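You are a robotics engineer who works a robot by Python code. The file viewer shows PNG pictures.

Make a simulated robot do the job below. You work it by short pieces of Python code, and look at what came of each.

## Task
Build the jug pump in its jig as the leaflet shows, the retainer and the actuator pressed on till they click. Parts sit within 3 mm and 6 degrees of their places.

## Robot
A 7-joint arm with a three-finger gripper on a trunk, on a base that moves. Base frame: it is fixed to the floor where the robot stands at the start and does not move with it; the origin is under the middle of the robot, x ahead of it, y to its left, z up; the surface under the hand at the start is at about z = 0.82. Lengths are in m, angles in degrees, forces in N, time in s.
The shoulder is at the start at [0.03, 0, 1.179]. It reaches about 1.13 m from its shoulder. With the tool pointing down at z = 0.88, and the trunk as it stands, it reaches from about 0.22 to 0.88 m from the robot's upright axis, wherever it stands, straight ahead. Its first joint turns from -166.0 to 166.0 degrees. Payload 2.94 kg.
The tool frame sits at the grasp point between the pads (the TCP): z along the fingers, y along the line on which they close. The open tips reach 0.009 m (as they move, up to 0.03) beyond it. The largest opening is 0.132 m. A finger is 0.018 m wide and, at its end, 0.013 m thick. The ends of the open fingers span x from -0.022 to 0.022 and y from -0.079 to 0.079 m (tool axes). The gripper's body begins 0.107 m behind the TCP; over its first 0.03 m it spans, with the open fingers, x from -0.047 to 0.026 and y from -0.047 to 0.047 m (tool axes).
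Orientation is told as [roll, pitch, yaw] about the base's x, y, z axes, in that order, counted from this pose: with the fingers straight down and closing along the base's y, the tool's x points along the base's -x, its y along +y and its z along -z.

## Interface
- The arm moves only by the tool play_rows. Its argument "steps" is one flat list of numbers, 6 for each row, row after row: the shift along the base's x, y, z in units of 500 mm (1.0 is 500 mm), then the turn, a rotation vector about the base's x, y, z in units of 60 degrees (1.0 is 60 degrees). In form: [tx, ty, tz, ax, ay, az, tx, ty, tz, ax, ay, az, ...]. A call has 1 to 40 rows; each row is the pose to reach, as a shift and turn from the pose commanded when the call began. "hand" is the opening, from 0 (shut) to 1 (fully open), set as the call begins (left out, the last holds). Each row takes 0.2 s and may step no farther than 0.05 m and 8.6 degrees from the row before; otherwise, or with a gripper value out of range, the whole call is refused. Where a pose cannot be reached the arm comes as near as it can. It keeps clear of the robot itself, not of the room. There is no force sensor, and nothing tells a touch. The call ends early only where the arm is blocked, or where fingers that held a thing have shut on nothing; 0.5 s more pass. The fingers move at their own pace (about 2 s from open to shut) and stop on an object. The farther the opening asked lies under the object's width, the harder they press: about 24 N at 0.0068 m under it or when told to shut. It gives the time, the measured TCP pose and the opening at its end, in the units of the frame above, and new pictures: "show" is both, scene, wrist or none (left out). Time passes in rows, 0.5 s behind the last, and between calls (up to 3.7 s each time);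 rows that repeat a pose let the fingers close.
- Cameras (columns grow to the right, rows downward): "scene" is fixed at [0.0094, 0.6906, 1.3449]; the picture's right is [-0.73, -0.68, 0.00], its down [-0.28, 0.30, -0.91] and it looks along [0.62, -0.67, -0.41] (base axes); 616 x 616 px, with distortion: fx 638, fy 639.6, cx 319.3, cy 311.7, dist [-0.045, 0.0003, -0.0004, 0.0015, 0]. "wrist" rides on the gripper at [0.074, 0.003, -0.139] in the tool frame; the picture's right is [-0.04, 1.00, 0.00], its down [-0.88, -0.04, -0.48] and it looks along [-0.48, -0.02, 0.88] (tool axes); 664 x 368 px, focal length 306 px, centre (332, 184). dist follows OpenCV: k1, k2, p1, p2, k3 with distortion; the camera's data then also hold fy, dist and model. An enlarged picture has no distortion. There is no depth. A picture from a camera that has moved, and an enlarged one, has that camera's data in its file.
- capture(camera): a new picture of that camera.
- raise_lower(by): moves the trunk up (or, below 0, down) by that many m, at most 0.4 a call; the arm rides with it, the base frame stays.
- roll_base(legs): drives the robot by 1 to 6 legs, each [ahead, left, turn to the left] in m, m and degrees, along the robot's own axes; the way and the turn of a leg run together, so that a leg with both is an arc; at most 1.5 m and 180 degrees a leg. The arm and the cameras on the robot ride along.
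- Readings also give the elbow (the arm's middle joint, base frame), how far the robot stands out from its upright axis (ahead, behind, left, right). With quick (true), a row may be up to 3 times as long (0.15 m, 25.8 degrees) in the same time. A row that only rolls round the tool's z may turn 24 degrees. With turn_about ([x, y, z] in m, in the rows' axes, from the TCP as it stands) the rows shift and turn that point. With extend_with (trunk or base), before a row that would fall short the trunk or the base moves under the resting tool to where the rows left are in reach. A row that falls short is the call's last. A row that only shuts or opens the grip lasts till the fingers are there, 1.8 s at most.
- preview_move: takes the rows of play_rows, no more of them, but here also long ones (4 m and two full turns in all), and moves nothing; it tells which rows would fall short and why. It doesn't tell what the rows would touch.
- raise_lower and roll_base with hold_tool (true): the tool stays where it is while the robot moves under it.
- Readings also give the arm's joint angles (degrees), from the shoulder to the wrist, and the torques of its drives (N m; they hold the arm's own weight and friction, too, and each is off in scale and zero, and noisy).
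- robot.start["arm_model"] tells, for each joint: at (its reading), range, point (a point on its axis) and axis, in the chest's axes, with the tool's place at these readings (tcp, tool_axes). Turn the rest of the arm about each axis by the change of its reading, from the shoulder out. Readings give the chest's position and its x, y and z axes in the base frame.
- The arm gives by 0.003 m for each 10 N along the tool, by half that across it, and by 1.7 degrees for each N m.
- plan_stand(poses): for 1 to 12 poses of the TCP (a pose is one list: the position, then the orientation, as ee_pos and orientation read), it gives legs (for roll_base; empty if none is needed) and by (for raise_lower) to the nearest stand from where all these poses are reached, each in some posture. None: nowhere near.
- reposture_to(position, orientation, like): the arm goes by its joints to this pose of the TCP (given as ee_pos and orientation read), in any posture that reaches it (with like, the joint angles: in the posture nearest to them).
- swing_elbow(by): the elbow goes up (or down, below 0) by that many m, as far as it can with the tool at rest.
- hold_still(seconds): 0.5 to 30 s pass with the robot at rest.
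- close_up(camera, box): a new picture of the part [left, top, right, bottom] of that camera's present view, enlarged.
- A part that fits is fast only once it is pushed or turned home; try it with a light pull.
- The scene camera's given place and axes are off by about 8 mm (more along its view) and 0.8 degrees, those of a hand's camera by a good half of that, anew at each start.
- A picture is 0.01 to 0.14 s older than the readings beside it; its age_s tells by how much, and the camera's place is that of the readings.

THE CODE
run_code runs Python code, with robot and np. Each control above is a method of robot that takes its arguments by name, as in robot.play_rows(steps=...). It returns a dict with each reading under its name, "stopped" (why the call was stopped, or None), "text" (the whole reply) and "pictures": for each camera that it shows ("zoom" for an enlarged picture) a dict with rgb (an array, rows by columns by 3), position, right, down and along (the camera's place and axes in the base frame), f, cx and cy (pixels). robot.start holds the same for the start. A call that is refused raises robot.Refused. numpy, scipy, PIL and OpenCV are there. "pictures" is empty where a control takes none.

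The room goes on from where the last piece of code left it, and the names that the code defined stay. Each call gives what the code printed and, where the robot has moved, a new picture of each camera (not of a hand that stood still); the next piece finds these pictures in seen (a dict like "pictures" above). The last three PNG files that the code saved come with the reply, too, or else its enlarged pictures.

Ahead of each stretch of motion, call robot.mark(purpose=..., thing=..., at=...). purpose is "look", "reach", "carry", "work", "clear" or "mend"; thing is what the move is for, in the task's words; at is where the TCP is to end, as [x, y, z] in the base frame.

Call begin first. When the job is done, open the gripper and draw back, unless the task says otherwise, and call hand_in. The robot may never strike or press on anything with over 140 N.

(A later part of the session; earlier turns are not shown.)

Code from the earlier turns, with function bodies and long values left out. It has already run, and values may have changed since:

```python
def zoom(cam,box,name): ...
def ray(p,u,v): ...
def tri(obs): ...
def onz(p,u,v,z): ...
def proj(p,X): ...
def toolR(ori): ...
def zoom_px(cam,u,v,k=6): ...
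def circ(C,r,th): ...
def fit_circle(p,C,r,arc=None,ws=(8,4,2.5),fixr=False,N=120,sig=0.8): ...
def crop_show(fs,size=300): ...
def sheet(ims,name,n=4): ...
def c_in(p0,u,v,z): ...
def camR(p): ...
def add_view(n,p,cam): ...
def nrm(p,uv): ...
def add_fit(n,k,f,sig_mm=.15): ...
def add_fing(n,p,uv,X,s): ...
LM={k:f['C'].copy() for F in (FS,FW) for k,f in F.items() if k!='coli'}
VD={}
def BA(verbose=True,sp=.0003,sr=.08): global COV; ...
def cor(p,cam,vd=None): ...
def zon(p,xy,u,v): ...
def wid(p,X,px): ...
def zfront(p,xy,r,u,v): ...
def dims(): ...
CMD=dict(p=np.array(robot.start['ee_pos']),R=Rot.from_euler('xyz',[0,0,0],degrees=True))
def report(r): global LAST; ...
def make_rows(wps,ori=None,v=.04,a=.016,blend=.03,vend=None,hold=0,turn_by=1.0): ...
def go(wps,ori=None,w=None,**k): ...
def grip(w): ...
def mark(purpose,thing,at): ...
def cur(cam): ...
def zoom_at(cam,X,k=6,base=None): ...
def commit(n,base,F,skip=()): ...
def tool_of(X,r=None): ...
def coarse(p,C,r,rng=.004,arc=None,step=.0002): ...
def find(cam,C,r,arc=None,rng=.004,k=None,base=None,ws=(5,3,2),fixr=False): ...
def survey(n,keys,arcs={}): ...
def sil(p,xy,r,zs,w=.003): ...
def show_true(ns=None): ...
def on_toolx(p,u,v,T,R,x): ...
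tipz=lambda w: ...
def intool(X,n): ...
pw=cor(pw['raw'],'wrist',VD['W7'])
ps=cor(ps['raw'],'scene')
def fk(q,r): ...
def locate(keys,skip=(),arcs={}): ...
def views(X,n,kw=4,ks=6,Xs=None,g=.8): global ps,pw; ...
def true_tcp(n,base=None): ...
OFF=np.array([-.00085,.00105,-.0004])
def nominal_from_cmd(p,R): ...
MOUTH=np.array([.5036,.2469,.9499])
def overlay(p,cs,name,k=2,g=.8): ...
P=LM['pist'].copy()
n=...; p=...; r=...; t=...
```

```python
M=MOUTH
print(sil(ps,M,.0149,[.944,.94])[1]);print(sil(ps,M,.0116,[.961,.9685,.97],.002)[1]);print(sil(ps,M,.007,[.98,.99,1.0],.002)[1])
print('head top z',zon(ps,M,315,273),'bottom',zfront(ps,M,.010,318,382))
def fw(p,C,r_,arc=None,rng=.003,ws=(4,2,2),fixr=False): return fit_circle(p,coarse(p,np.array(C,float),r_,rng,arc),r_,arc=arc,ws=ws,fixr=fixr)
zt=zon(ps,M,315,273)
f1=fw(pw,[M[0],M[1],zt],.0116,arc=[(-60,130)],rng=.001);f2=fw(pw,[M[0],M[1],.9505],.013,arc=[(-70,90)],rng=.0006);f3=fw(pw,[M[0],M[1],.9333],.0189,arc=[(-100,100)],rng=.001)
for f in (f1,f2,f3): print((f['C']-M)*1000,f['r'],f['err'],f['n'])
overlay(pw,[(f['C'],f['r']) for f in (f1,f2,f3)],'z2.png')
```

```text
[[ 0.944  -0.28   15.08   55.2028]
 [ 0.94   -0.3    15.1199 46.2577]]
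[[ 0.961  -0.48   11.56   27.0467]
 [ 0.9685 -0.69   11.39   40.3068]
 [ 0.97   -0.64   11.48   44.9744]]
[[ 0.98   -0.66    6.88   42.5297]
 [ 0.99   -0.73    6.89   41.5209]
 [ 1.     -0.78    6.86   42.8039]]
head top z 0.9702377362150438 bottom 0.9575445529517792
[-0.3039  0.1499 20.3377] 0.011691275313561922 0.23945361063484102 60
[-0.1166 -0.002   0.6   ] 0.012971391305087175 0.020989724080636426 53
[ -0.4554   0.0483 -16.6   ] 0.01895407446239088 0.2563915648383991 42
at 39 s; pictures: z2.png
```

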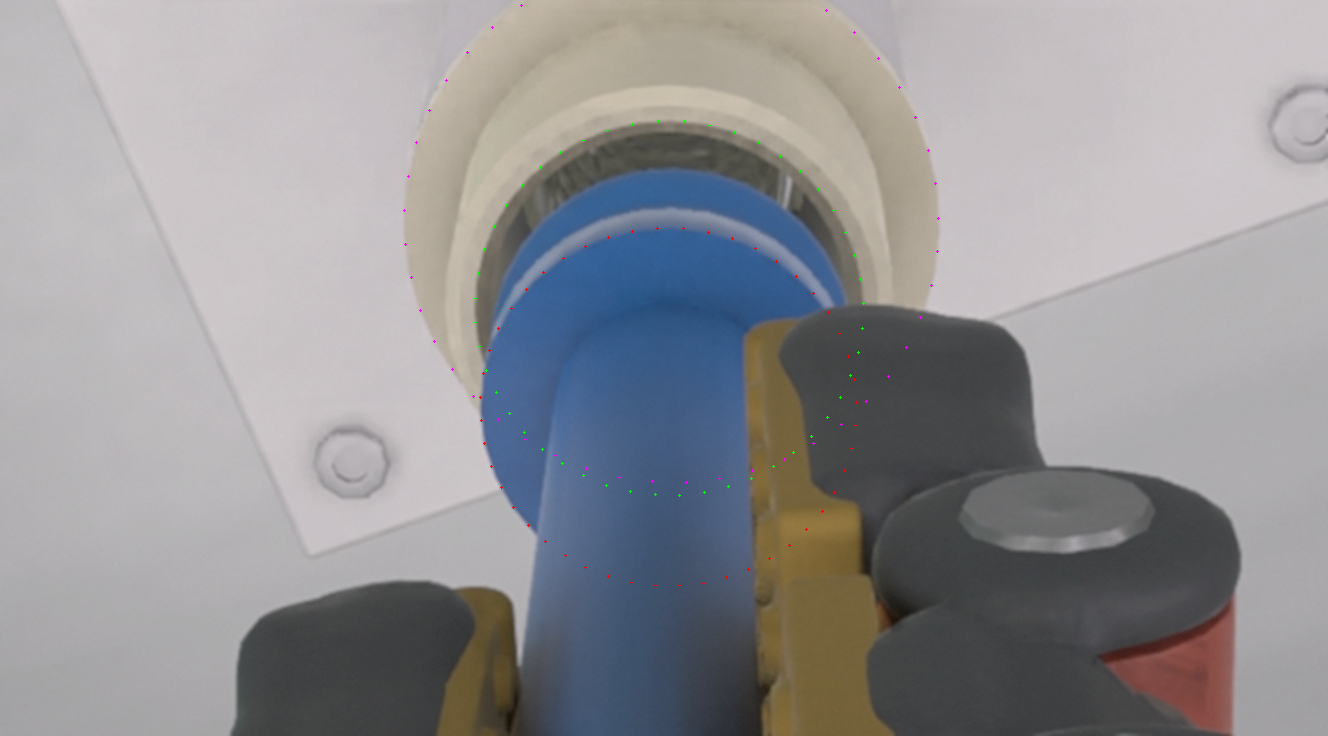

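```python
p=CMD['p']+[.0003,0,0]
mark('carry','piston',p+[0,0,-.040])
r=go([p+[0,0,-.004],p+[0,0,-.040]],0,v=.008,a=.004,blend=.003)
n=locate(['ret','col','jA','jB','t1']);views(MOUTH+[0,0,.025],n,5,8,Xs=MOUTH+[0,0,.015])
```

```text
t 40.7 stop None pos [0.5037, 0.2457, 1.0104] d_mm [-0.9  0.6  2. ] ori [0.0, -0.1, -0.2] w 0.0128 
  q [-27.3, 10.1, 28.2, 97.5, 0.0, 43.9, 27.4] tau [0.28, -20.9, -19.58, -7.62, 0.26, -0.49, 0.04] chest [0.0046, 0.0021, 1.1775]
ret [-0.08  0.75  0.  ] r 7.32 err 0.03 120
col [-0.12  1.08  0.  ] r 23.1 err 0.25 120
jA [0.15 0.04 0.  ] r 3.67 err 0.38 107
jB [ 0.11 -0.13  0.  ] r 3.65 err 0.43 109
t1 [0.22 0.36 0.  ] r 3.74 err 0.26 120
W18 true [0.5043 0.2461 1.0113] -cmd [-0.2  1.   2.9] -read [0.6 0.4 0.9] [ 0.02 -0.02 -0.03]
at 41 s; pictures: scene, wrist, z1.png, z2.png, z3.png
```

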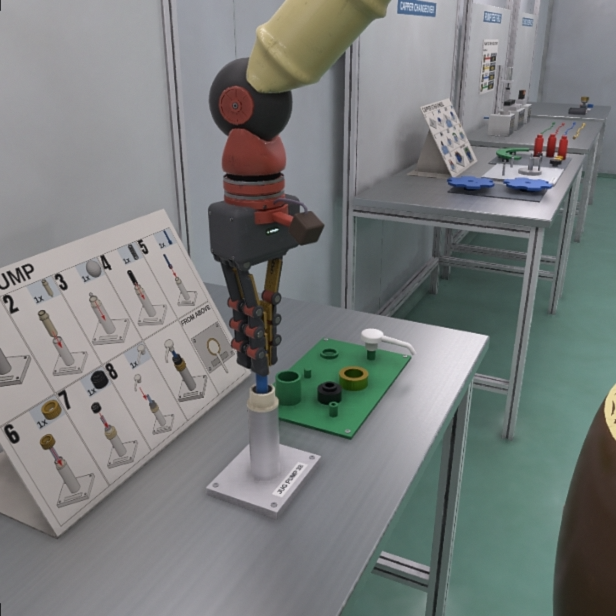

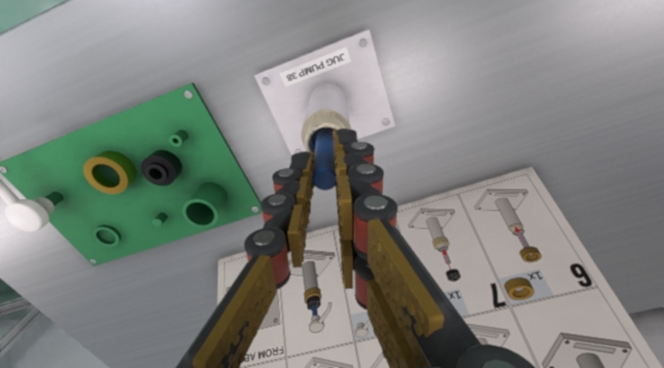

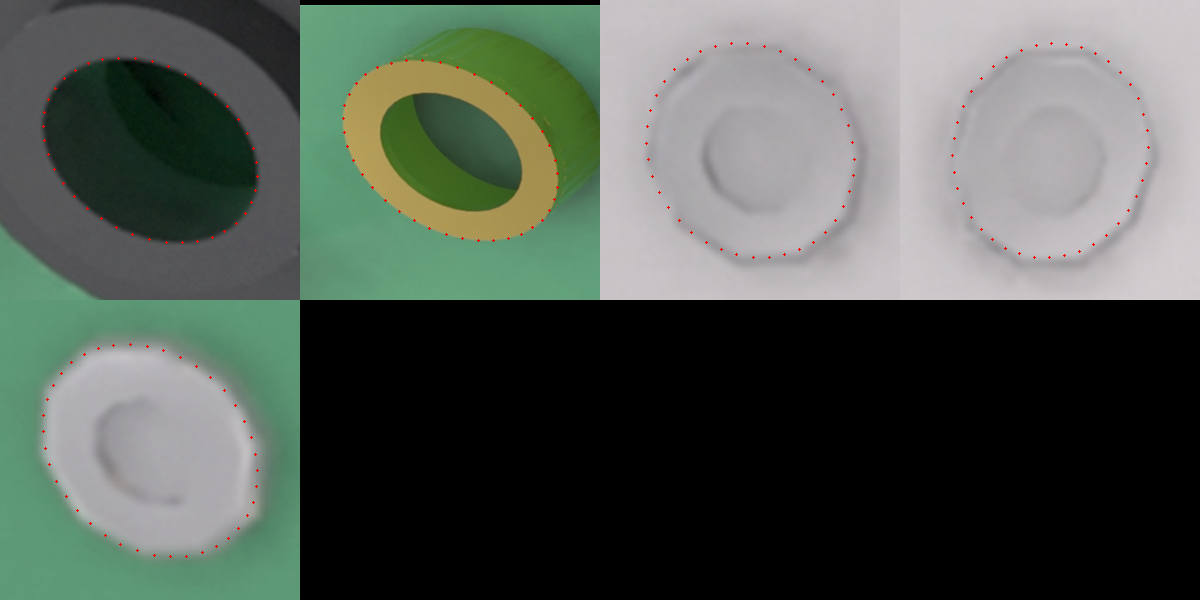

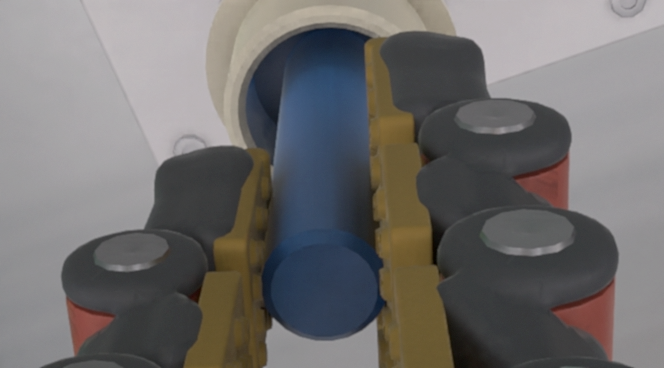

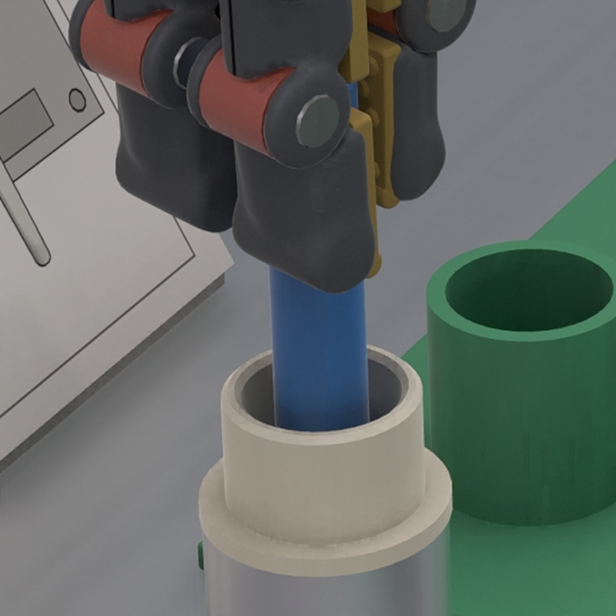

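```python
mark('clear','piston',CMD['p']+[0,0,.0028])
go([CMD['p']+[0,0,.0028]],0,a=.008);grip(.058)
n=locate(['ret','col','jA','jB','t1']);views(MOUTH+[0,0,.03],n,5,8,Xs=MOUTH+[0,0,.02])
f=fw(pw,[M[0],M[1],1.0005],.00695);print('stem top',f['C'],f['r'],(f['C']-M)*1000);print(sil(ps,M,.007,[.96,.97,.98,.99],.002)[1])
f=fw(pw,[M[0],M[1],.9505],.013,arc=[(-110,110)],rng=.001);print('mouth',(f['C']-M)*1000,f['r'])
```

```text
t 41.2 stop None pos [0.5037, 0.2455, 1.0104] d_mm [-0.9  0.4 -0.8] ori [0.0, 0.0, -0.2] w 0.0128 
  q [-27.2, 10.0, 28.2, 97.6, 0.1, 43.9, 27.3] tau [0.46, -23.24, -22.14, -9.49, 0.21, -0.26, 0.0] chest [0.0052, 0.0024, 1.1774]
t 42.7 stop None pos [0.5037, 0.2449, 1.0114] d_mm [-0.9 -0.2  0.2] ori [-0.3, 0.0, -0.3] w 0.0576 
  q [-27.3, 10.1, 28.1, 97.5, -0.1, 44.2, 27.5] tau [-0.01, -23.15, -22.0, -9.42, 0.25, -0.28, 0.04] chest [0.0052, 0.0024, 1.1774]
ret [ 0.39 -0.41  0.  ] r 7.37 err 0.02 120
col [ 0.48 -0.53  0.  ] r 23.27 err 0.12 120
jA [ 0.07 -0.39  0.  ] r 3.7 err 0.39 107
jB [-0.26 -0.31  0.  ] r 3.66 err 0.43 112
t1 [ 0.2  -0.39  0.  ] r 3.75 err 0.28 120
W19 true [0.5032 0.2462 1.011 ] -cmd [-1.3  1.2 -0.2] -read [-0.5  1.3 -0.4] [-0.07  0.02 -0.01]
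stem top [0.5034 0.2465 1.0005] 0.007019110633154053 [-0.155  -0.4061 50.6   ]
[[ 0.96   -0.8     6.88   51.875 ]
 [ 0.97    0.19    7.85   57.5064]
 [ 0.98    0.32    7.9599 53.7653]
 [ 0.99   -0.75    6.89   55.6539]]
mouth [-0.9688 -0.3293  0.6   ] 0.012955026337132821
at 43 s; pictures: scene, wrist, z1.png, z2.png, z3.png
```

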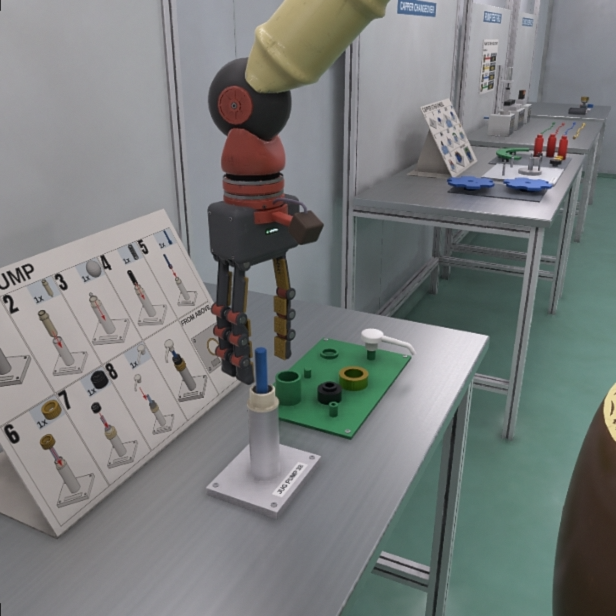

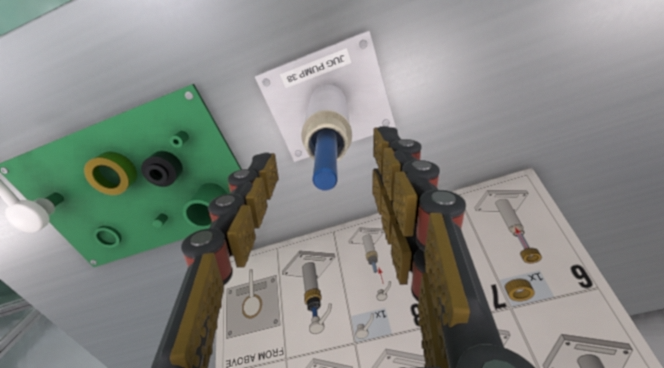

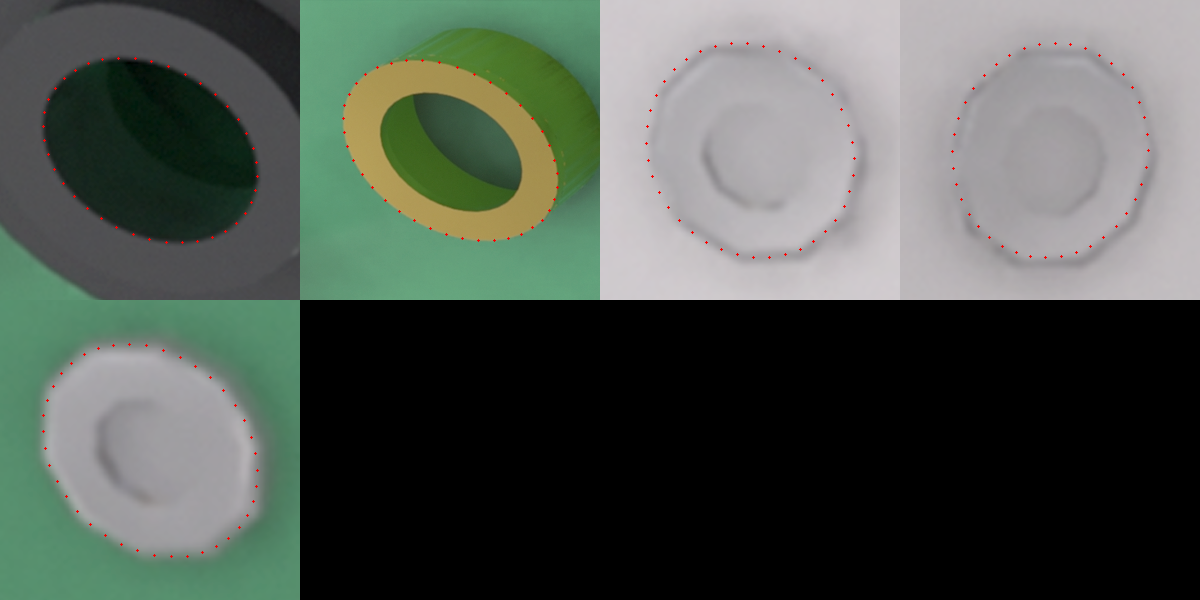

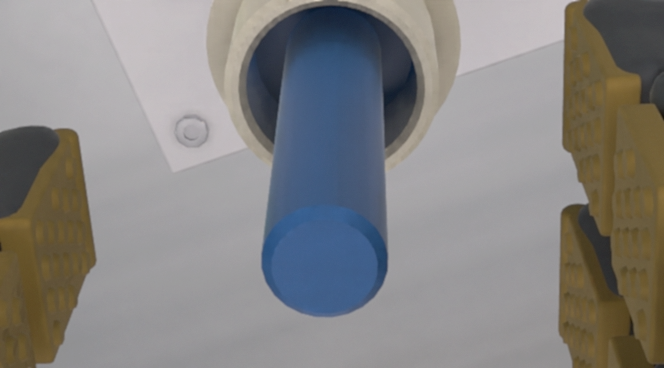

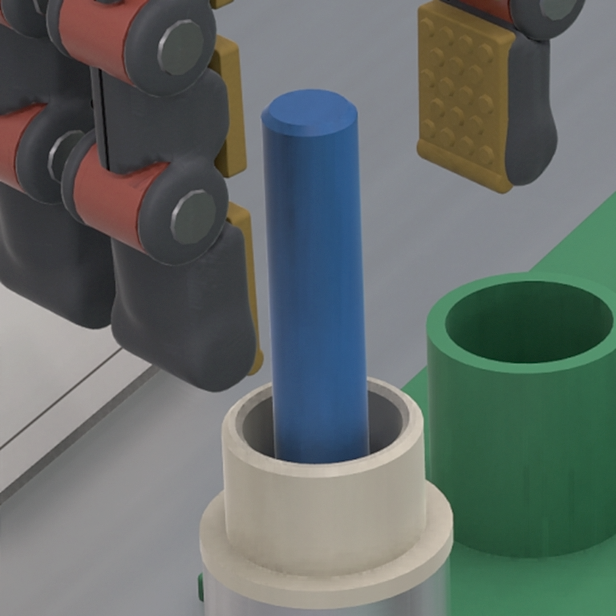

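```python
STEM,e=tri([(ps,310,107),(pw,325,267)]);print(STEM,e)
MOUTH=np.array([.5028,.2465,.9499])
Cc=LM['col'].copy();print(Cc,LM['ret'])
p=CMD['p'].copy();t=np.array([Cc[0],Cc[1],.8595])-np.array([-.001,.0005,-.0005])
mark('reach','collar',t)
r=go([[p[0],p[1],1.058],[p[0]+.02,p[1]-.08,1.058],[t[0],t[1],.95],t],-55,blend=[.018,.04,.045],a=.010,turn_by=.8)
n=locate(['ret','col','t1','t2','t3']);print(intool(LM['col'],n));views(Cc,n,3.5,6)
```

```text
[0.5026 0.2466 1.0033] [0.031176032348394323, 0.03117603234836956]
[ 0.5703 -0.0067  0.8428] [0.5679 0.0532 0.8479]
t 46.0 stop None pos [0.5699, -0.0087, 0.8589] d_mm [-1.4 -1.5 -1.1] ori [-0.1, -0.1, -54.8] w 0.0576 
  q [0.8, 22.3, 35.4, 92.9, -0.3, 29.3, 54.2] tau [0.01, -26.87, -21.8, -7.14, 0.14, -0.34, 0.02] chest [0.0062, 0.0009, 1.1762]
ret [ 1.92 -0.84  0.  ] r 7.44 err 0.24 120
col [ 1.9  -0.92  0.  ] r 23.24 err 0.25 120
t1 [-4. -4.  0.] r 3.8 err nan 0
t2 [ 1.87 -0.64  0.  ] r 3.76 err 0.53 116
t3 [-4. -4.  0.] r 3.8 err nan 0
skipped ['t1', 't3']
W20 true [ 0.5705 -0.0066  0.8596] -cmd [-0.8  0.5 -0.4] -read [0.6 2.1 0.7] [ -0.13  -0.05 -54.68]
[-0.0003  0.      0.0169]
at 46 s; pictures: scene, wrist, z1.png, z2.png, z3.png
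```

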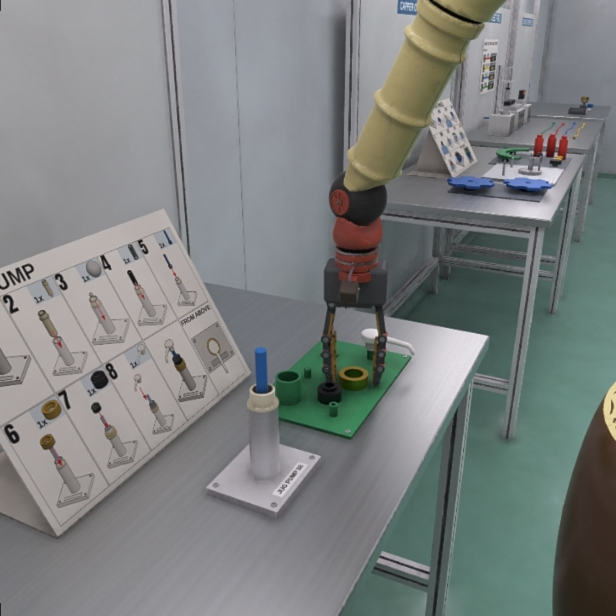

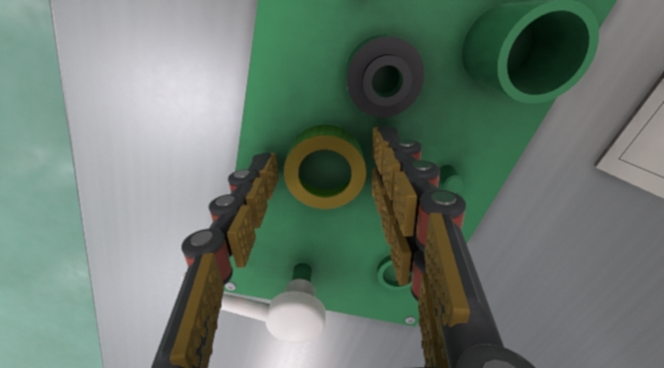

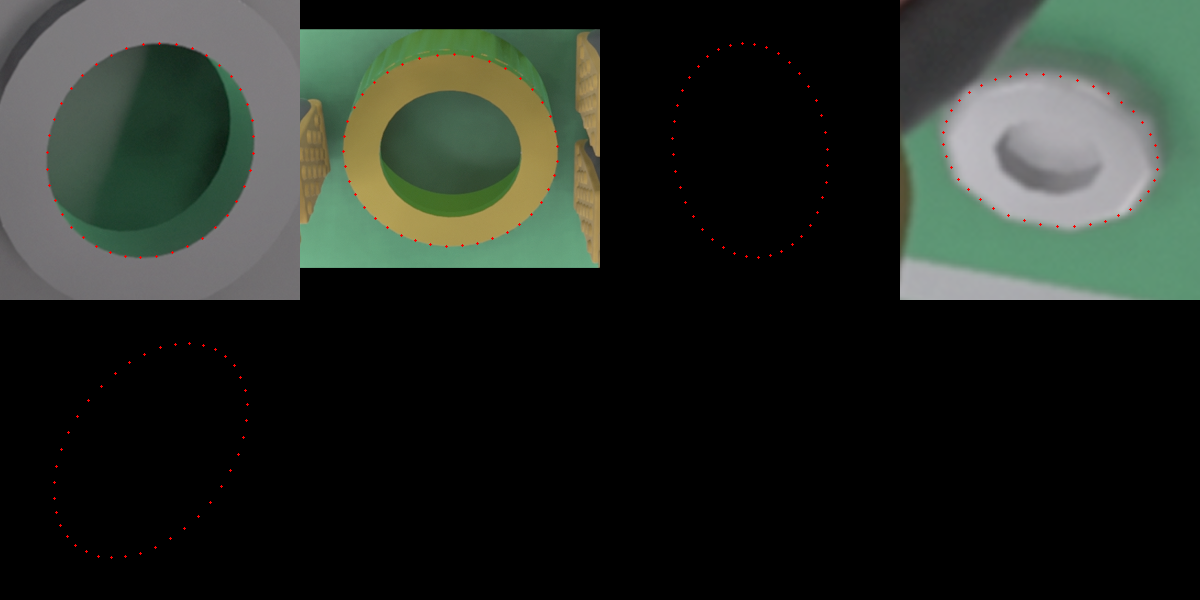

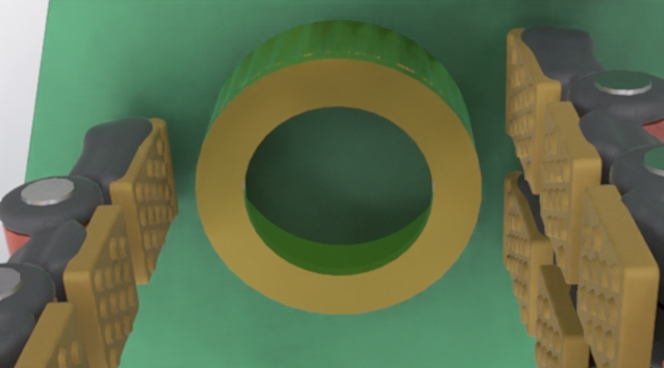

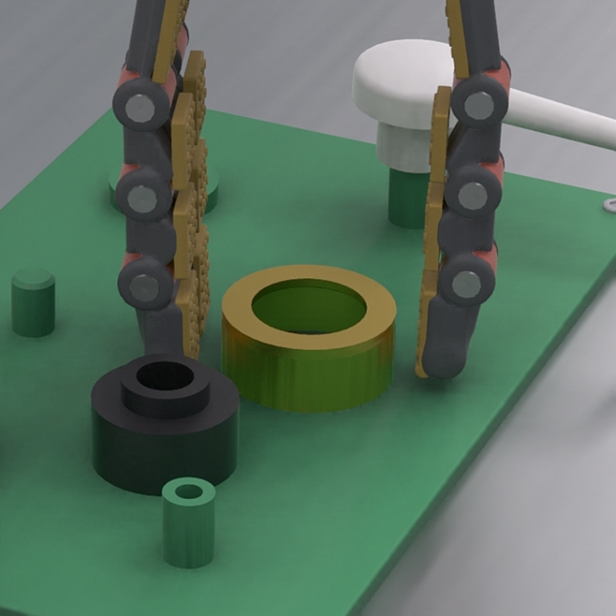

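```python
wact20=cor(zoom_at('wrist',[.595,-.095,.868],4)['raw'],'wrist',VD[n])
r=grip(.040)
if r['grip_width']>.043:
    p=CMD['p'].copy();t=np.array([MOUTH[0],MOUTH[1]-.0002,.9755])-np.array([-.001,.0011,-.0004])
    mark('carry','collar',[t[0],t[1],.954])
    r=go([[p[0],p[1],.96],[p[0]-.035,p[1]+.13,1.062],[t[0],t[1],1.062],t],0,blend=[.05,.05,.02],a=.008,v=.036,turn_by=.75)
    n=locate(['ret','jA','jB','t1','t2']);views(MOUTH+[0,0,.008],n,3.6,8,Xs=MOUTH+[0,0,.01])
```

```text
t 47.4 stop None pos [0.5701, -0.0086, 0.8588] d_mm [-1.2 -1.4 -1.2] ori [0.2, -0.1, -54.8] w 0.0448 
  q [1.0, 22.2, 35.4, 93.0, 0.2, 28.9, 53.6] tau [0.09, -26.22, -22.09, -7.93, 0.2, -0.18, 0.05] chest [0.0061, 0.0009, 1.1762]
t 51.3 stop None pos [0.5038, 0.2449, 0.9739] d_mm [ 0.  -0.3 -2. ] ori [-0.2, 0.1, -0.1] w 0.0448 
  q [-27.4, 11.8, 30.9, 96.9, -0.2, 40.1, 27.6] tau [0.61, -24.33, -22.42, -9.15, 0.15, -0.26, 0.03] chest [0.0042, 0.0033, 1.177]
ret [-0.18 -0.25  0.  ] r 7.34 err 0.24 120
jA [-0.27 -0.77  0.  ] r 3.68 err 0.36 108
jB [-0.35 -0.99  0.  ] r 3.64 err 0.55 110
t1 [-0.06 -0.57  0.  ] r 3.76 err 0.28 120
t2 [-4. -4.  0.] r 3.8 err nan 0
skipped ['t2']
W21 true [0.5028 0.2462 0.9755] -cmd [-1.   1.  -0.4] -read [-1.   1.3  1.6] [-0.11 -0.01  0.08]
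at 51 s; pictures: scene, wrist, z1.png, z2.png, z3.png
```

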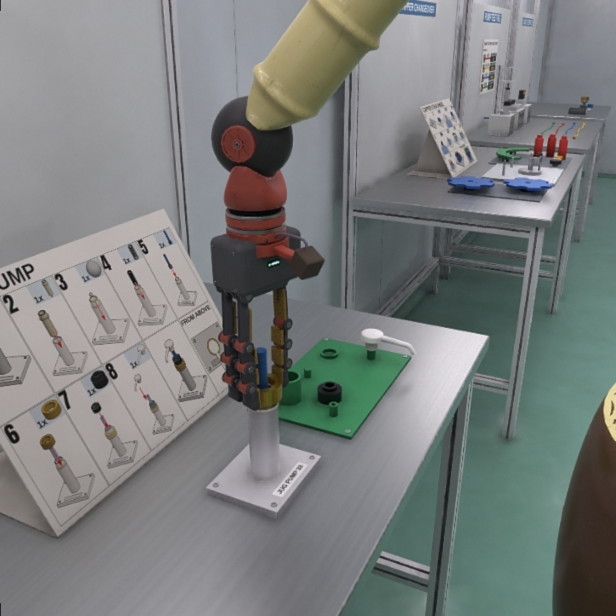

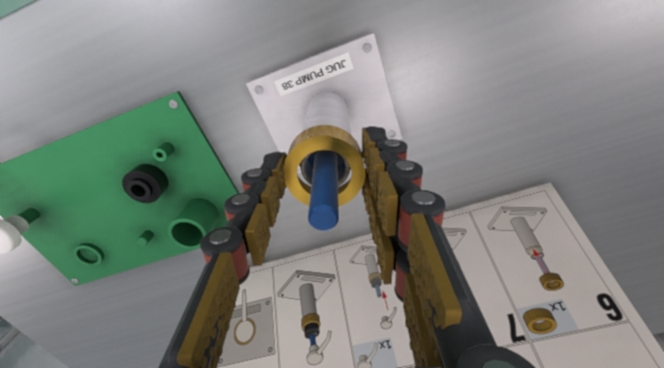

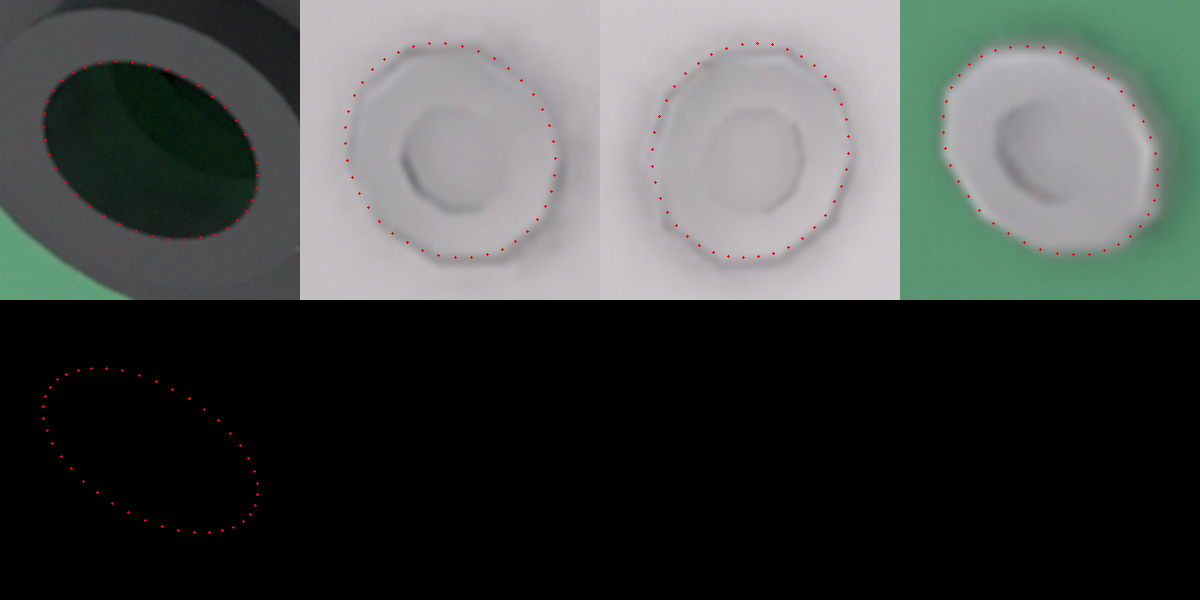

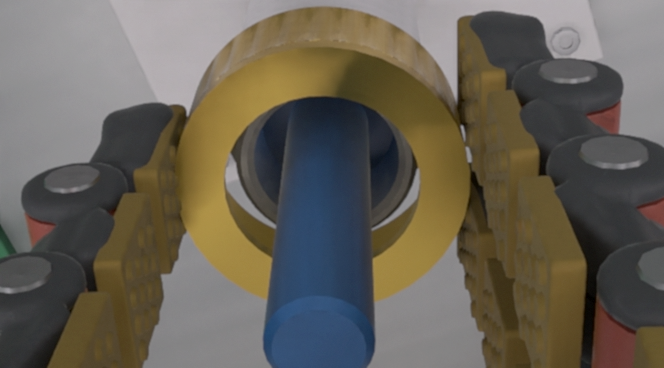

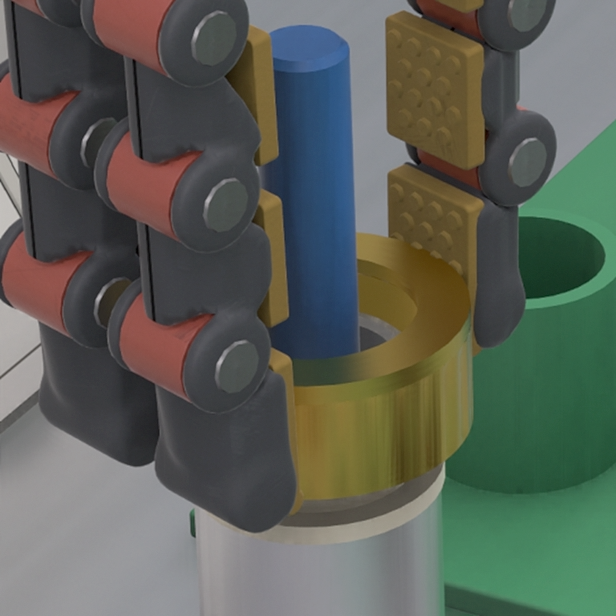

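```python
M=MOUTH;zc=.9755-.0169
pw6=cor(zoom_at('wrist',[M[0],M[1],.956],5.5)['raw'],'wrist',VD[n])
f1=fw(pw6,[M[0],M[1],zc],.0154,arc=[(-135,135)],rng=.002);f2=fw(pw,[M[0],M[1],zc],.02325,arc=[(-150,-105),(-60,60),(105,150)],rng=.002)
f3=fw(pw6,[M[0],M[1],.9497],.01505,arc=[(-140,-95),(95,140)],rng=.001,fixr=True)
f4=fw(ps,[M[0],M[1],zc],.02325,arc=[(0,150)],rng=.002,fixr=True);f5=fw(ps,[M[0],M[1],zc],.0154,arc=[(0,130)],rng=.002,fixr=True)
f6=fw(ps,[M[0],M[1],.9333],.0189,arc=[(0,90)],rng=.001,fixr=True)
for f in (f1,f2,f3,f4,f5,f6): print((f['C']-M)*1000,f['r'],f['err'],f['n'])
print(tri([(pw6,*proj(pw6,f1['C'])),(ps,*proj(ps,f5['C']))]))
overlay(pw6,[(f['C'],f['r']) for f in (f1,f2,f3)],'z2.png');overlay(ps,[(f['C'],f['r']) for f in (f4,f5,f6)],'z3.png',1.5)
```

```text
[ 0.5332 -0.6679  8.7   ] 0.015441675298882235 0.2452066728410846 86
[ 0.4701 -0.6609  8.7   ] 0.023184319727943305 0.23374890204366028 70
[-0.1186 -0.1165 -0.2   ] 0.01505 0.25269986188426413 30
[ 0.8416 -1.2987  8.7   ] 0.02325 0.2553420705874955 45
[ 0.71   -1.3531  8.7   ] 0.0154 0.1904629293696443 32
[ -0.5685   0.0671 -16.6   ] 0.0189 0.052691981510539776 26
(array([0.5029, 0.2458, 0.9591]), [0.12269165410485236, 0.12269165410482512])
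at 51 s; pictures: z2.png, z3.png
```

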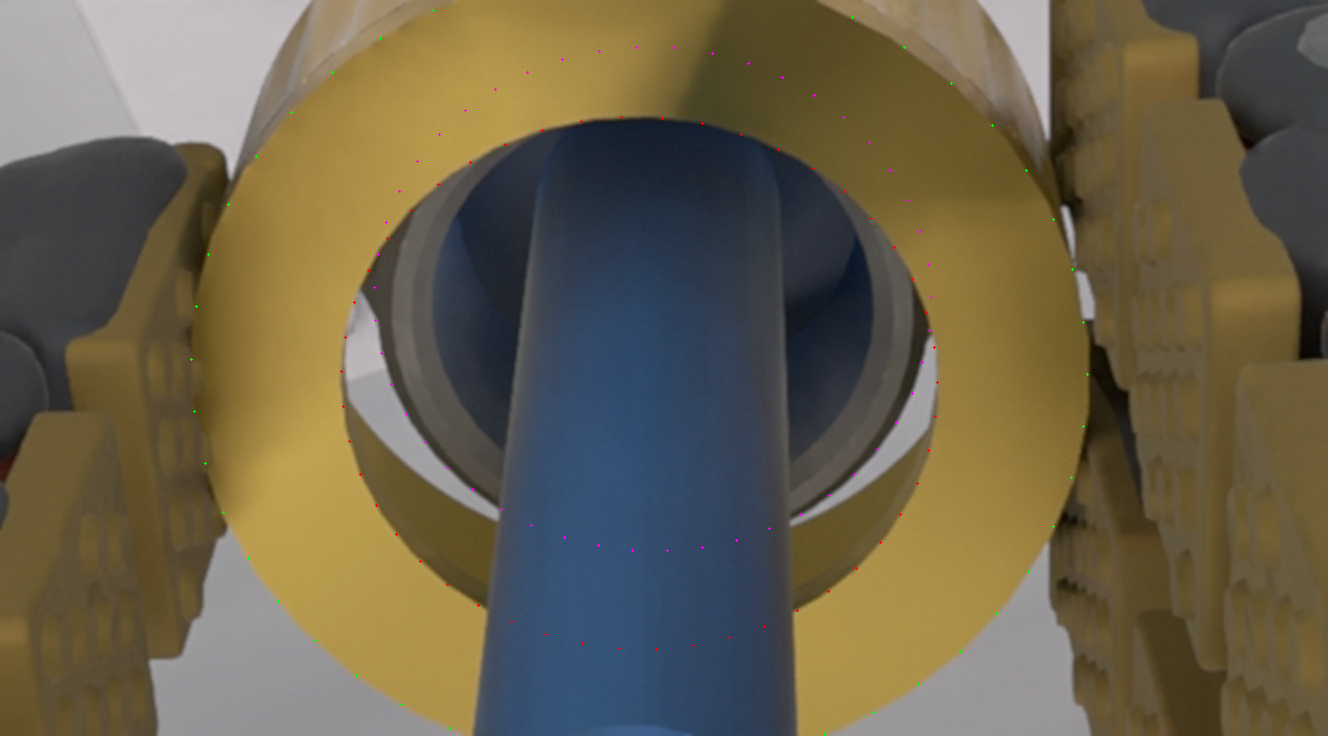

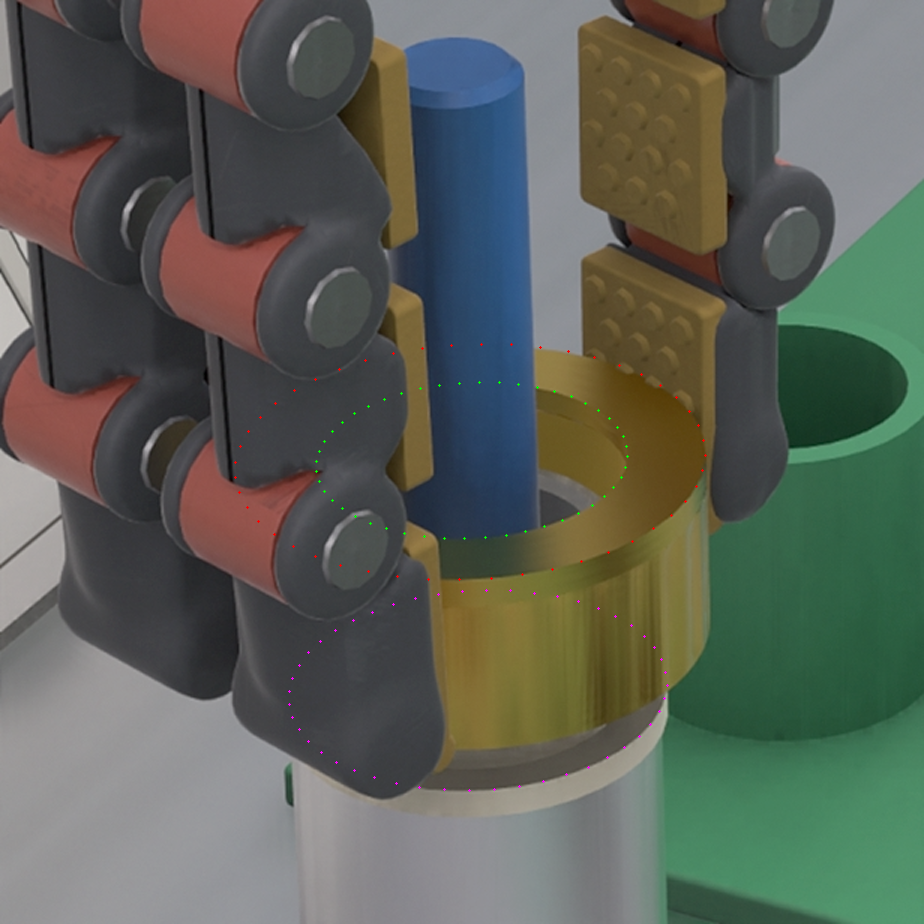

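```python
p=CMD['p']+[-.0001,.0005,0]
r=go([p+[0,0,-.002],p+[0,0,-.0232]],0,v=.006,a=.003,blend=.002)
n=locate(['ret','jA','jB','t1']);views(MOUTH+[0,0,-.012],n,3.6,8,Xs=MOUTH+[0,0,-.005])
```

```text
t 52.7 stop None pos [0.5031, 0.2453, 0.9509] d_mm [-0.6 -0.4 -1.8] ori [-0.1, 0.0, -0.1] w 0.0448 
  q [-27.4, 13.4, 32.0, 96.6, -0.2, 37.7, 27.6] tau [0.63, -22.76, -20.9, -8.71, 0.25, -0.28, 0.03] chest [0.0043, 0.0033, 1.177]
ret [ 0.25 -0.89  0.  ] r 7.37 err 0.03 120
jA [ 0.31 -0.5   0.  ] r 3.89 err 0.36 110
jB [ 0.22 -0.62  0.  ] r 3.65 err 0.41 107
t1 [ 0.23 -0.74  0.  ] r 3.77 err 0.28 120
W22 true [0.5029 0.2464 0.9523] -cmd [-0.8  0.7 -0.4] -read [-0.2  1.1  1.4] [-0.08 -0.09  0.07]
at 53 s; pictures: scene, wrist, z1.png, z2.png, z3.png
```

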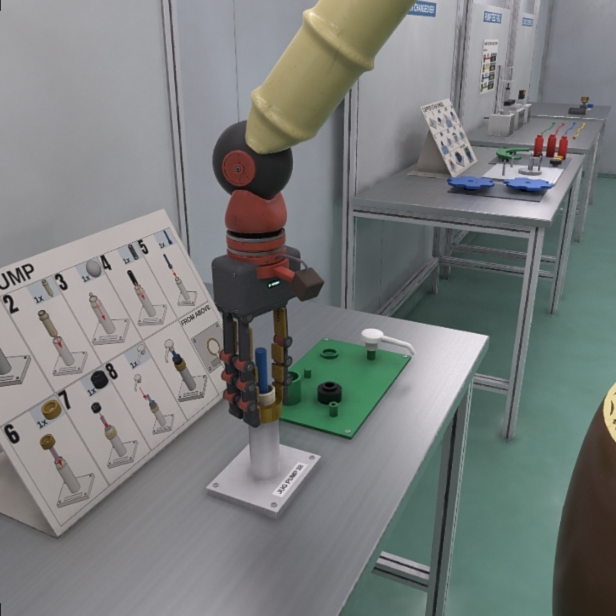

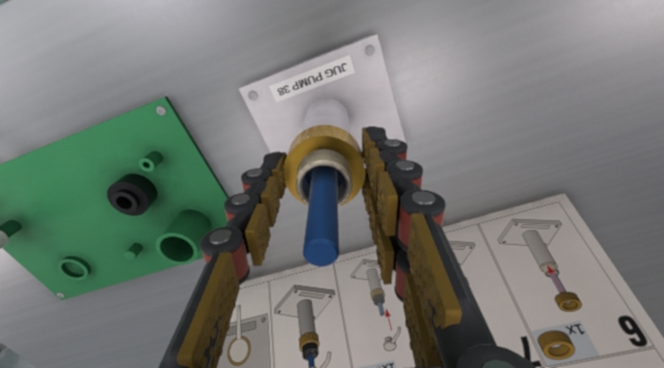

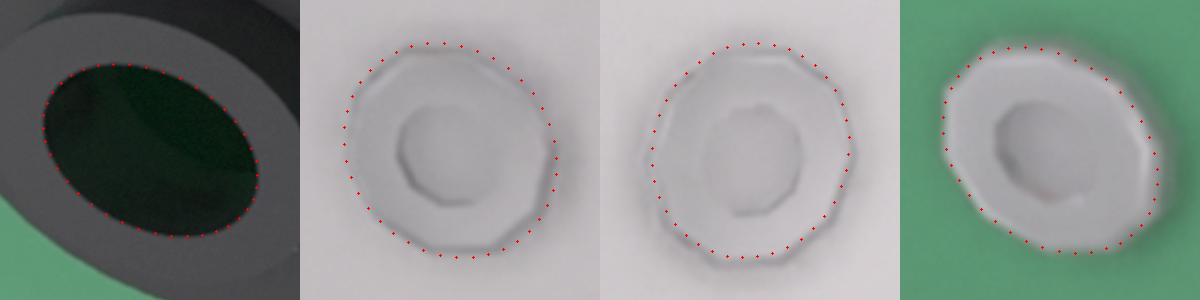

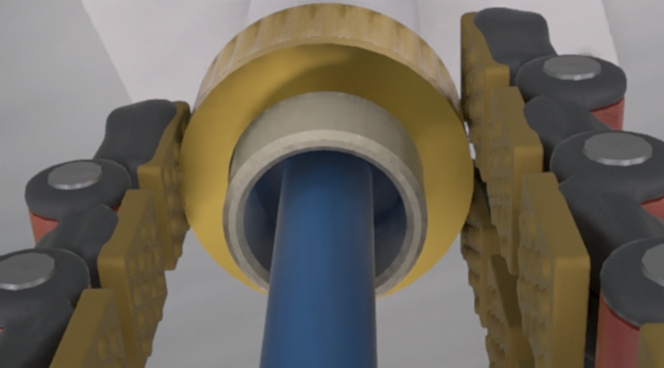

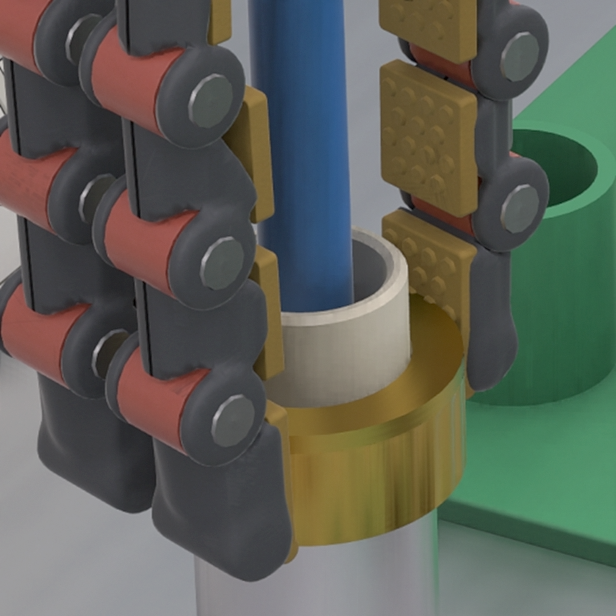

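```python
mark('clear','collar',CMD['p']);grip(.053)
n=locate(['ret','jA','jB','t1']);views(MOUTH+[0,0,.01],n,2.4,7,Xs=MOUTH+[0,0,.012])
ph=cor(zoom_at('wrist',[.6124,.097,.859],5)['raw'],'wrist',VD[n]);fh=fw(ph,[.6124,.097,.8595],.0195,arc=[(-100,100)]);print(fh['C'],fh['r'])
Q=LM['ret'];obst={'holder':((.6126,.0972),.0196,.860),'post':(LM['ball'][:2],.0066,.842),'peg':((.639,.0275),.006,.84)}
def clear(yaw,w,c,obst,ztip):
    cs,sn=np.cos(np.radians(yaw)),np.sin(np.radians(yaw));out={}
    for k,(xy,r_,top) in obst.items():
        d=np.array(xy)-c[:2];la=d@[cs,sn];al=d@[-sn,cs];m=1
        for sg,hw,y0,y1,z0 in ((1,.022,0,.013,0),(-1,.009,0,.013,0),(1,.0255,.002,.019,.02),(-1,.0125,.002,.019,.02)):
            if ztip+z0<top+.003: m=min(m,np.hypot(max(abs(la)-hw,0),max(w/2+y0-sg*al,sg*al-w/2-y1,0))-r_)
        out[k]=round(m*1000,1)
    return out
for yaw in list(range(-180,181,15))+[-4,-2,2,4,6]: print(yaw,*[min(clear(yaw,w,Q,obst,.829).values()) for w in (.046,.053)],{k:float(v) for k,v in clear(yaw,.046,Q,obst,.829).items()})
```

```text
t 53.5 stop None pos [0.5032, 0.245, 0.9511] d_mm [-0.5 -0.7 -1.6] ori [-0.2, 0.1, -0.1] w 0.0532 
  q [-27.4, 13.5, 32.1, 96.6, -0.3, 37.7, 27.7] tau [0.16, -24.02, -22.47, -9.16, 0.21, -0.17, -0.01] chest [0.0043, 0.0033, 1.177]
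ret [ 0.5  -0.39  0.  ] r 7.35 err 0.24 120
jA [ 0.66 -0.43  0.  ] r 3.87 err 0.42 104
jB [ 0.48 -0.62  0.  ] r 3.66 err 0.46 97
t1 [ 0.6 -0.5  0. ] r 3.77 err 0.47 120
W23 true [0.5025 0.2457 0.9514] -cmd [-1.2 -0.  -1.3] -read [-0.7  0.7  0.3] [-0.1   0.04  0.1 ]
[0.6163 0.0941 0.8595] 0.019772341371448027
-180 12.4 12.3 {'holder': 12.4, 'post': 19.4, 'peg': 42.8}
-165 10.6 10.5 {'holder': 22.2, 'post': 10.6, 'peg': 34.4}
-150 3.1 0.9 {'holder': 29.3, 'post': 3.1, 'peg': 28.2}
-135 3.2 -0.3 {'holder': 25.1, 'post': 3.2, 'peg': 27.6}
-120 2.6 -0.9 {'holder': 16.5, 'post': 2.6, 'peg': 32.1}
-105 5.5 4.4 {'holder': 9.1, 'post': 5.5, 'peg': 33.0}
-90 -0.7 -0.9 {'holder': -0.7, 'post': 14.2, 'peg': 29.0}
-75 -6.0 -9.1 {'holder': -6.0, 'post': 22.3, 'peg': 27.2}
-60 -1.0 -4.5 {'holder': -1.0, 'post': 28.6, 'peg': 31.6}
-45 1.1 -2.4 {'holder': 1.1, 'post': 29.2, 'peg': 40.1}
-30 -1.1 -4.6 {'holder': -1.1, 'post': 20.9, 'peg': 46.9}
-15 -6.0 -9.1 {'holder': -6.0, 'post': 13.2, 'peg': 54.5}
0 -0.6 -0.7 {'holder': -0.6, 'post': 6.4, 'peg': 55.8}
15 -2.1 -2.5 {'holder': 9.2, 'post': -2.1, 'peg': 47.2}
30 0.7 -2.8 {'holder': 16.6, 'post': 0.7, 'peg': 39.0}
45 3.2 -0.3 {'holder': 25.3, 'post': 3.2, 'peg': 33.5}
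60 2.6 -0.9 {'holder': 29.2, 'post': 2.6, 'peg': 32.3}
75 -1.1 -4.6 {'holder': 22.1, 'post': -1.1, 'peg': 33.0}
90 1.2 1.2 {'holder': 12.2, 'post': 1.2, 'peg': 32.5}
105 2.8 1.1 {'holder': 2.8, 'post': 9.3, 'peg': 36.6}
120 -0.7 -4.1 {'holder': -0.7, 'post': 16.1, 'peg': 44.1}
135 1.1 -2.4 {'holder': 1.1, 'post': 24.1, 'peg': 53.1}
150 -0.7 -4.1 {'holder': -0.7, 'post': 32.4, 'peg': 57.5}
165 2.9 1.2 {'holder': 2.9, 'post': 26.1, 'peg': 49.6}
180 12.4 12.3 {'holder': 12.4, 'post': 19.4, 'peg': 42.8}
-4 -3.1 -3.8 {'holder': -3.1, 'post': 8.4, 'peg': 57.5}
-2 -1.9 -2.3 {'holder': -1.9, 'post': 7.4, 'peg': 56.6}
2 0.8 0.8 {'holder': 0.8, 'post': 5.3, 'peg': 54.9}
4 2.3 2.3 {'holder': 2.3, 'post': 4.2, 'peg': 53.8}
6 3.1 3.1 {'holder': 3.7, 'post': 3.1, 'peg': 52.7}
at 54 s; pictures: scene, wrist, z1.png, z2.png, z3.png
```

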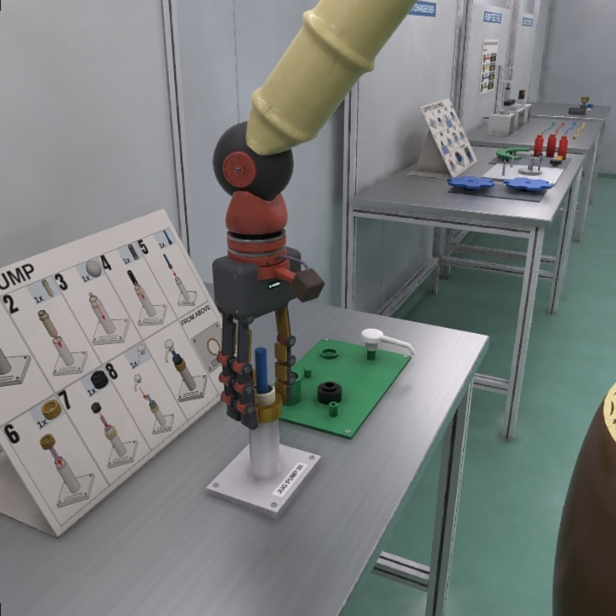

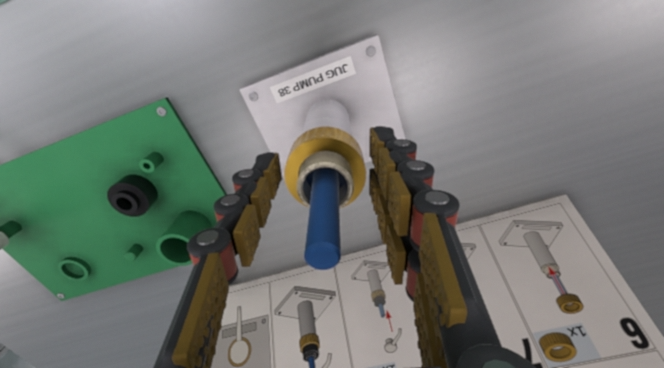

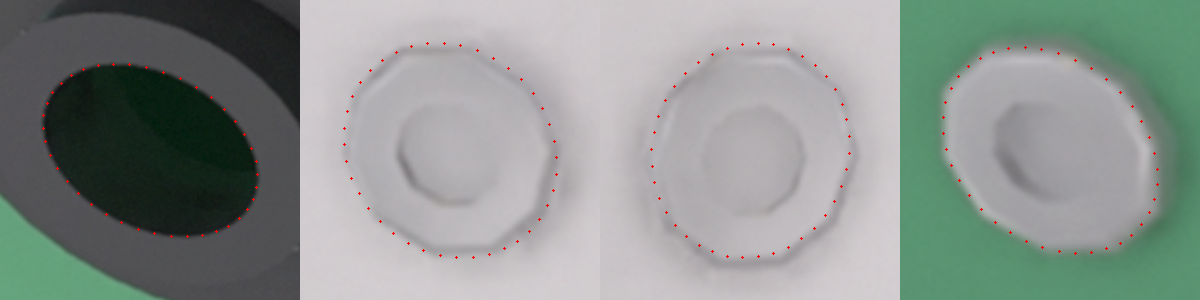

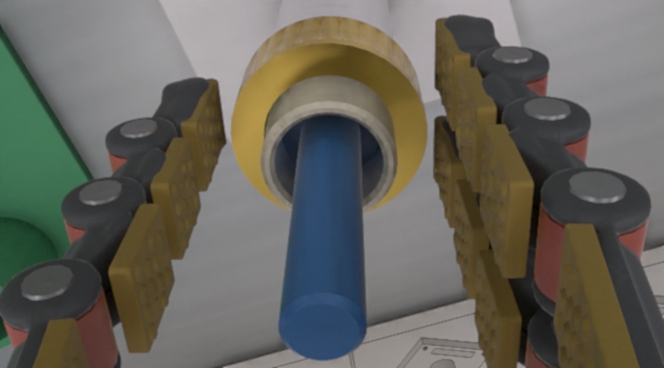

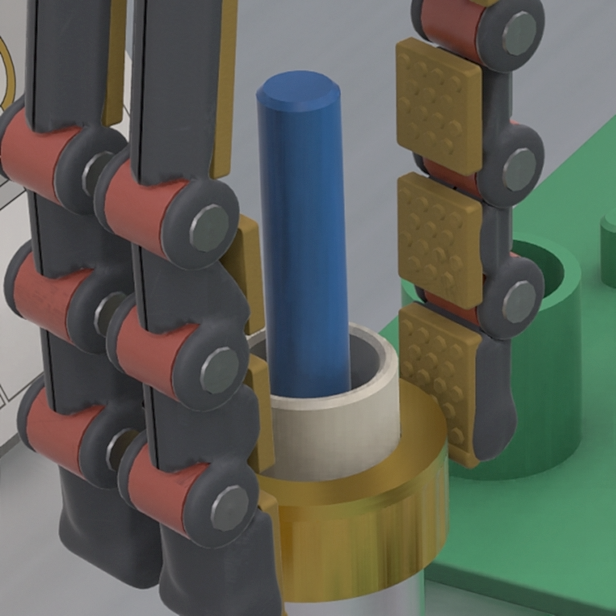

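```python
STEM,e=tri([(ps,298.5,86),(pw,322,330)]);print(STEM,e)
fc=fw(pw,[M[0],M[1],.9353],.02325,arc=[(-120,120)],rng=.002);fc2=fw(ps,[M[0],M[1],.9353],.02325,arc=[(0,130)],rng=.002,fixr=True);COL=tri([(pw,*proj(pw,fc['C'])),(ps,*proj(ps,fc2['C']))]);print('collar top',COL)
f=fw(pw,[M[0],M[1],.9505],.013,arc=[(-120,120)],rng=.001);print('mouth',f['C'],f['r'])
Q=LM['ret'].copy()
p=CMD['p'].copy();t=np.array([Q[0],Q[1]-.0002,.884])-np.array([-.001,.0007,-.0005])
mark('reach','retainer',[t[0],t[1],.8595])
r=go([[p[0],p[1],1.06],[p[0]+.025,p[1]-.08,1.06],[t[0],t[1],.96],t],5.5,blend=[.02,.04,.04],a=.009,turn_by=.85)
n=locate(['ret','t1','t2','t3','jD']);print(intool(LM['ret'],n));views(Q+[0,.015,0],n,2.2,6)
```

```text
[0.5031 0.2461 1.003 ] [0.168770241529302, 0.16877024152929362]
collar top (array([0.5034, 0.2459, 0.9361]), [0.00671232964078673, 0.006712329640999895])
mouth [0.5034 0.2461 0.9505] 0.012993189863831042
t 56.9 stop None pos [0.5691, 0.0522, 0.8835] d_mm [-0.1  0.1 -1. ] ori [-0.2, 0.0, 5.3] w 0.0532 
  q [-5.5, 19.7, 35.1, 93.4, -0.3, 31.6, 0.5] tau [-0.02, -25.92, -21.92, -7.51, 0.01, -0.27, 0.06] chest [0.0062, 0.0026, 1.177]
ret [0.31 0.58 0.  ] r 7.37 err 0.01 119
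t1 [0.43 0.59 0.  ] r 3.6 err 0.41 101
t2 [0.17 1.44 0.  ] r 3.75 err 0.45 106
t3 [-1.92  3.07  0.  ] r 3.32 err 0.4 40
jD [0.67 0.24 0.  ] r 3.64 err 0.46 104
skipped ['t3']
W24 true [0.5676 0.0529 0.8841] -cmd [-1.6  0.8 -0.4] -read [-1.5  0.7  0.6] [-0.12  0.04  5.42]
[-0.0007  0.0001  0.0362]
at 57 s; pictures: scene, wrist, z1.png, z2.png, z3.png
```

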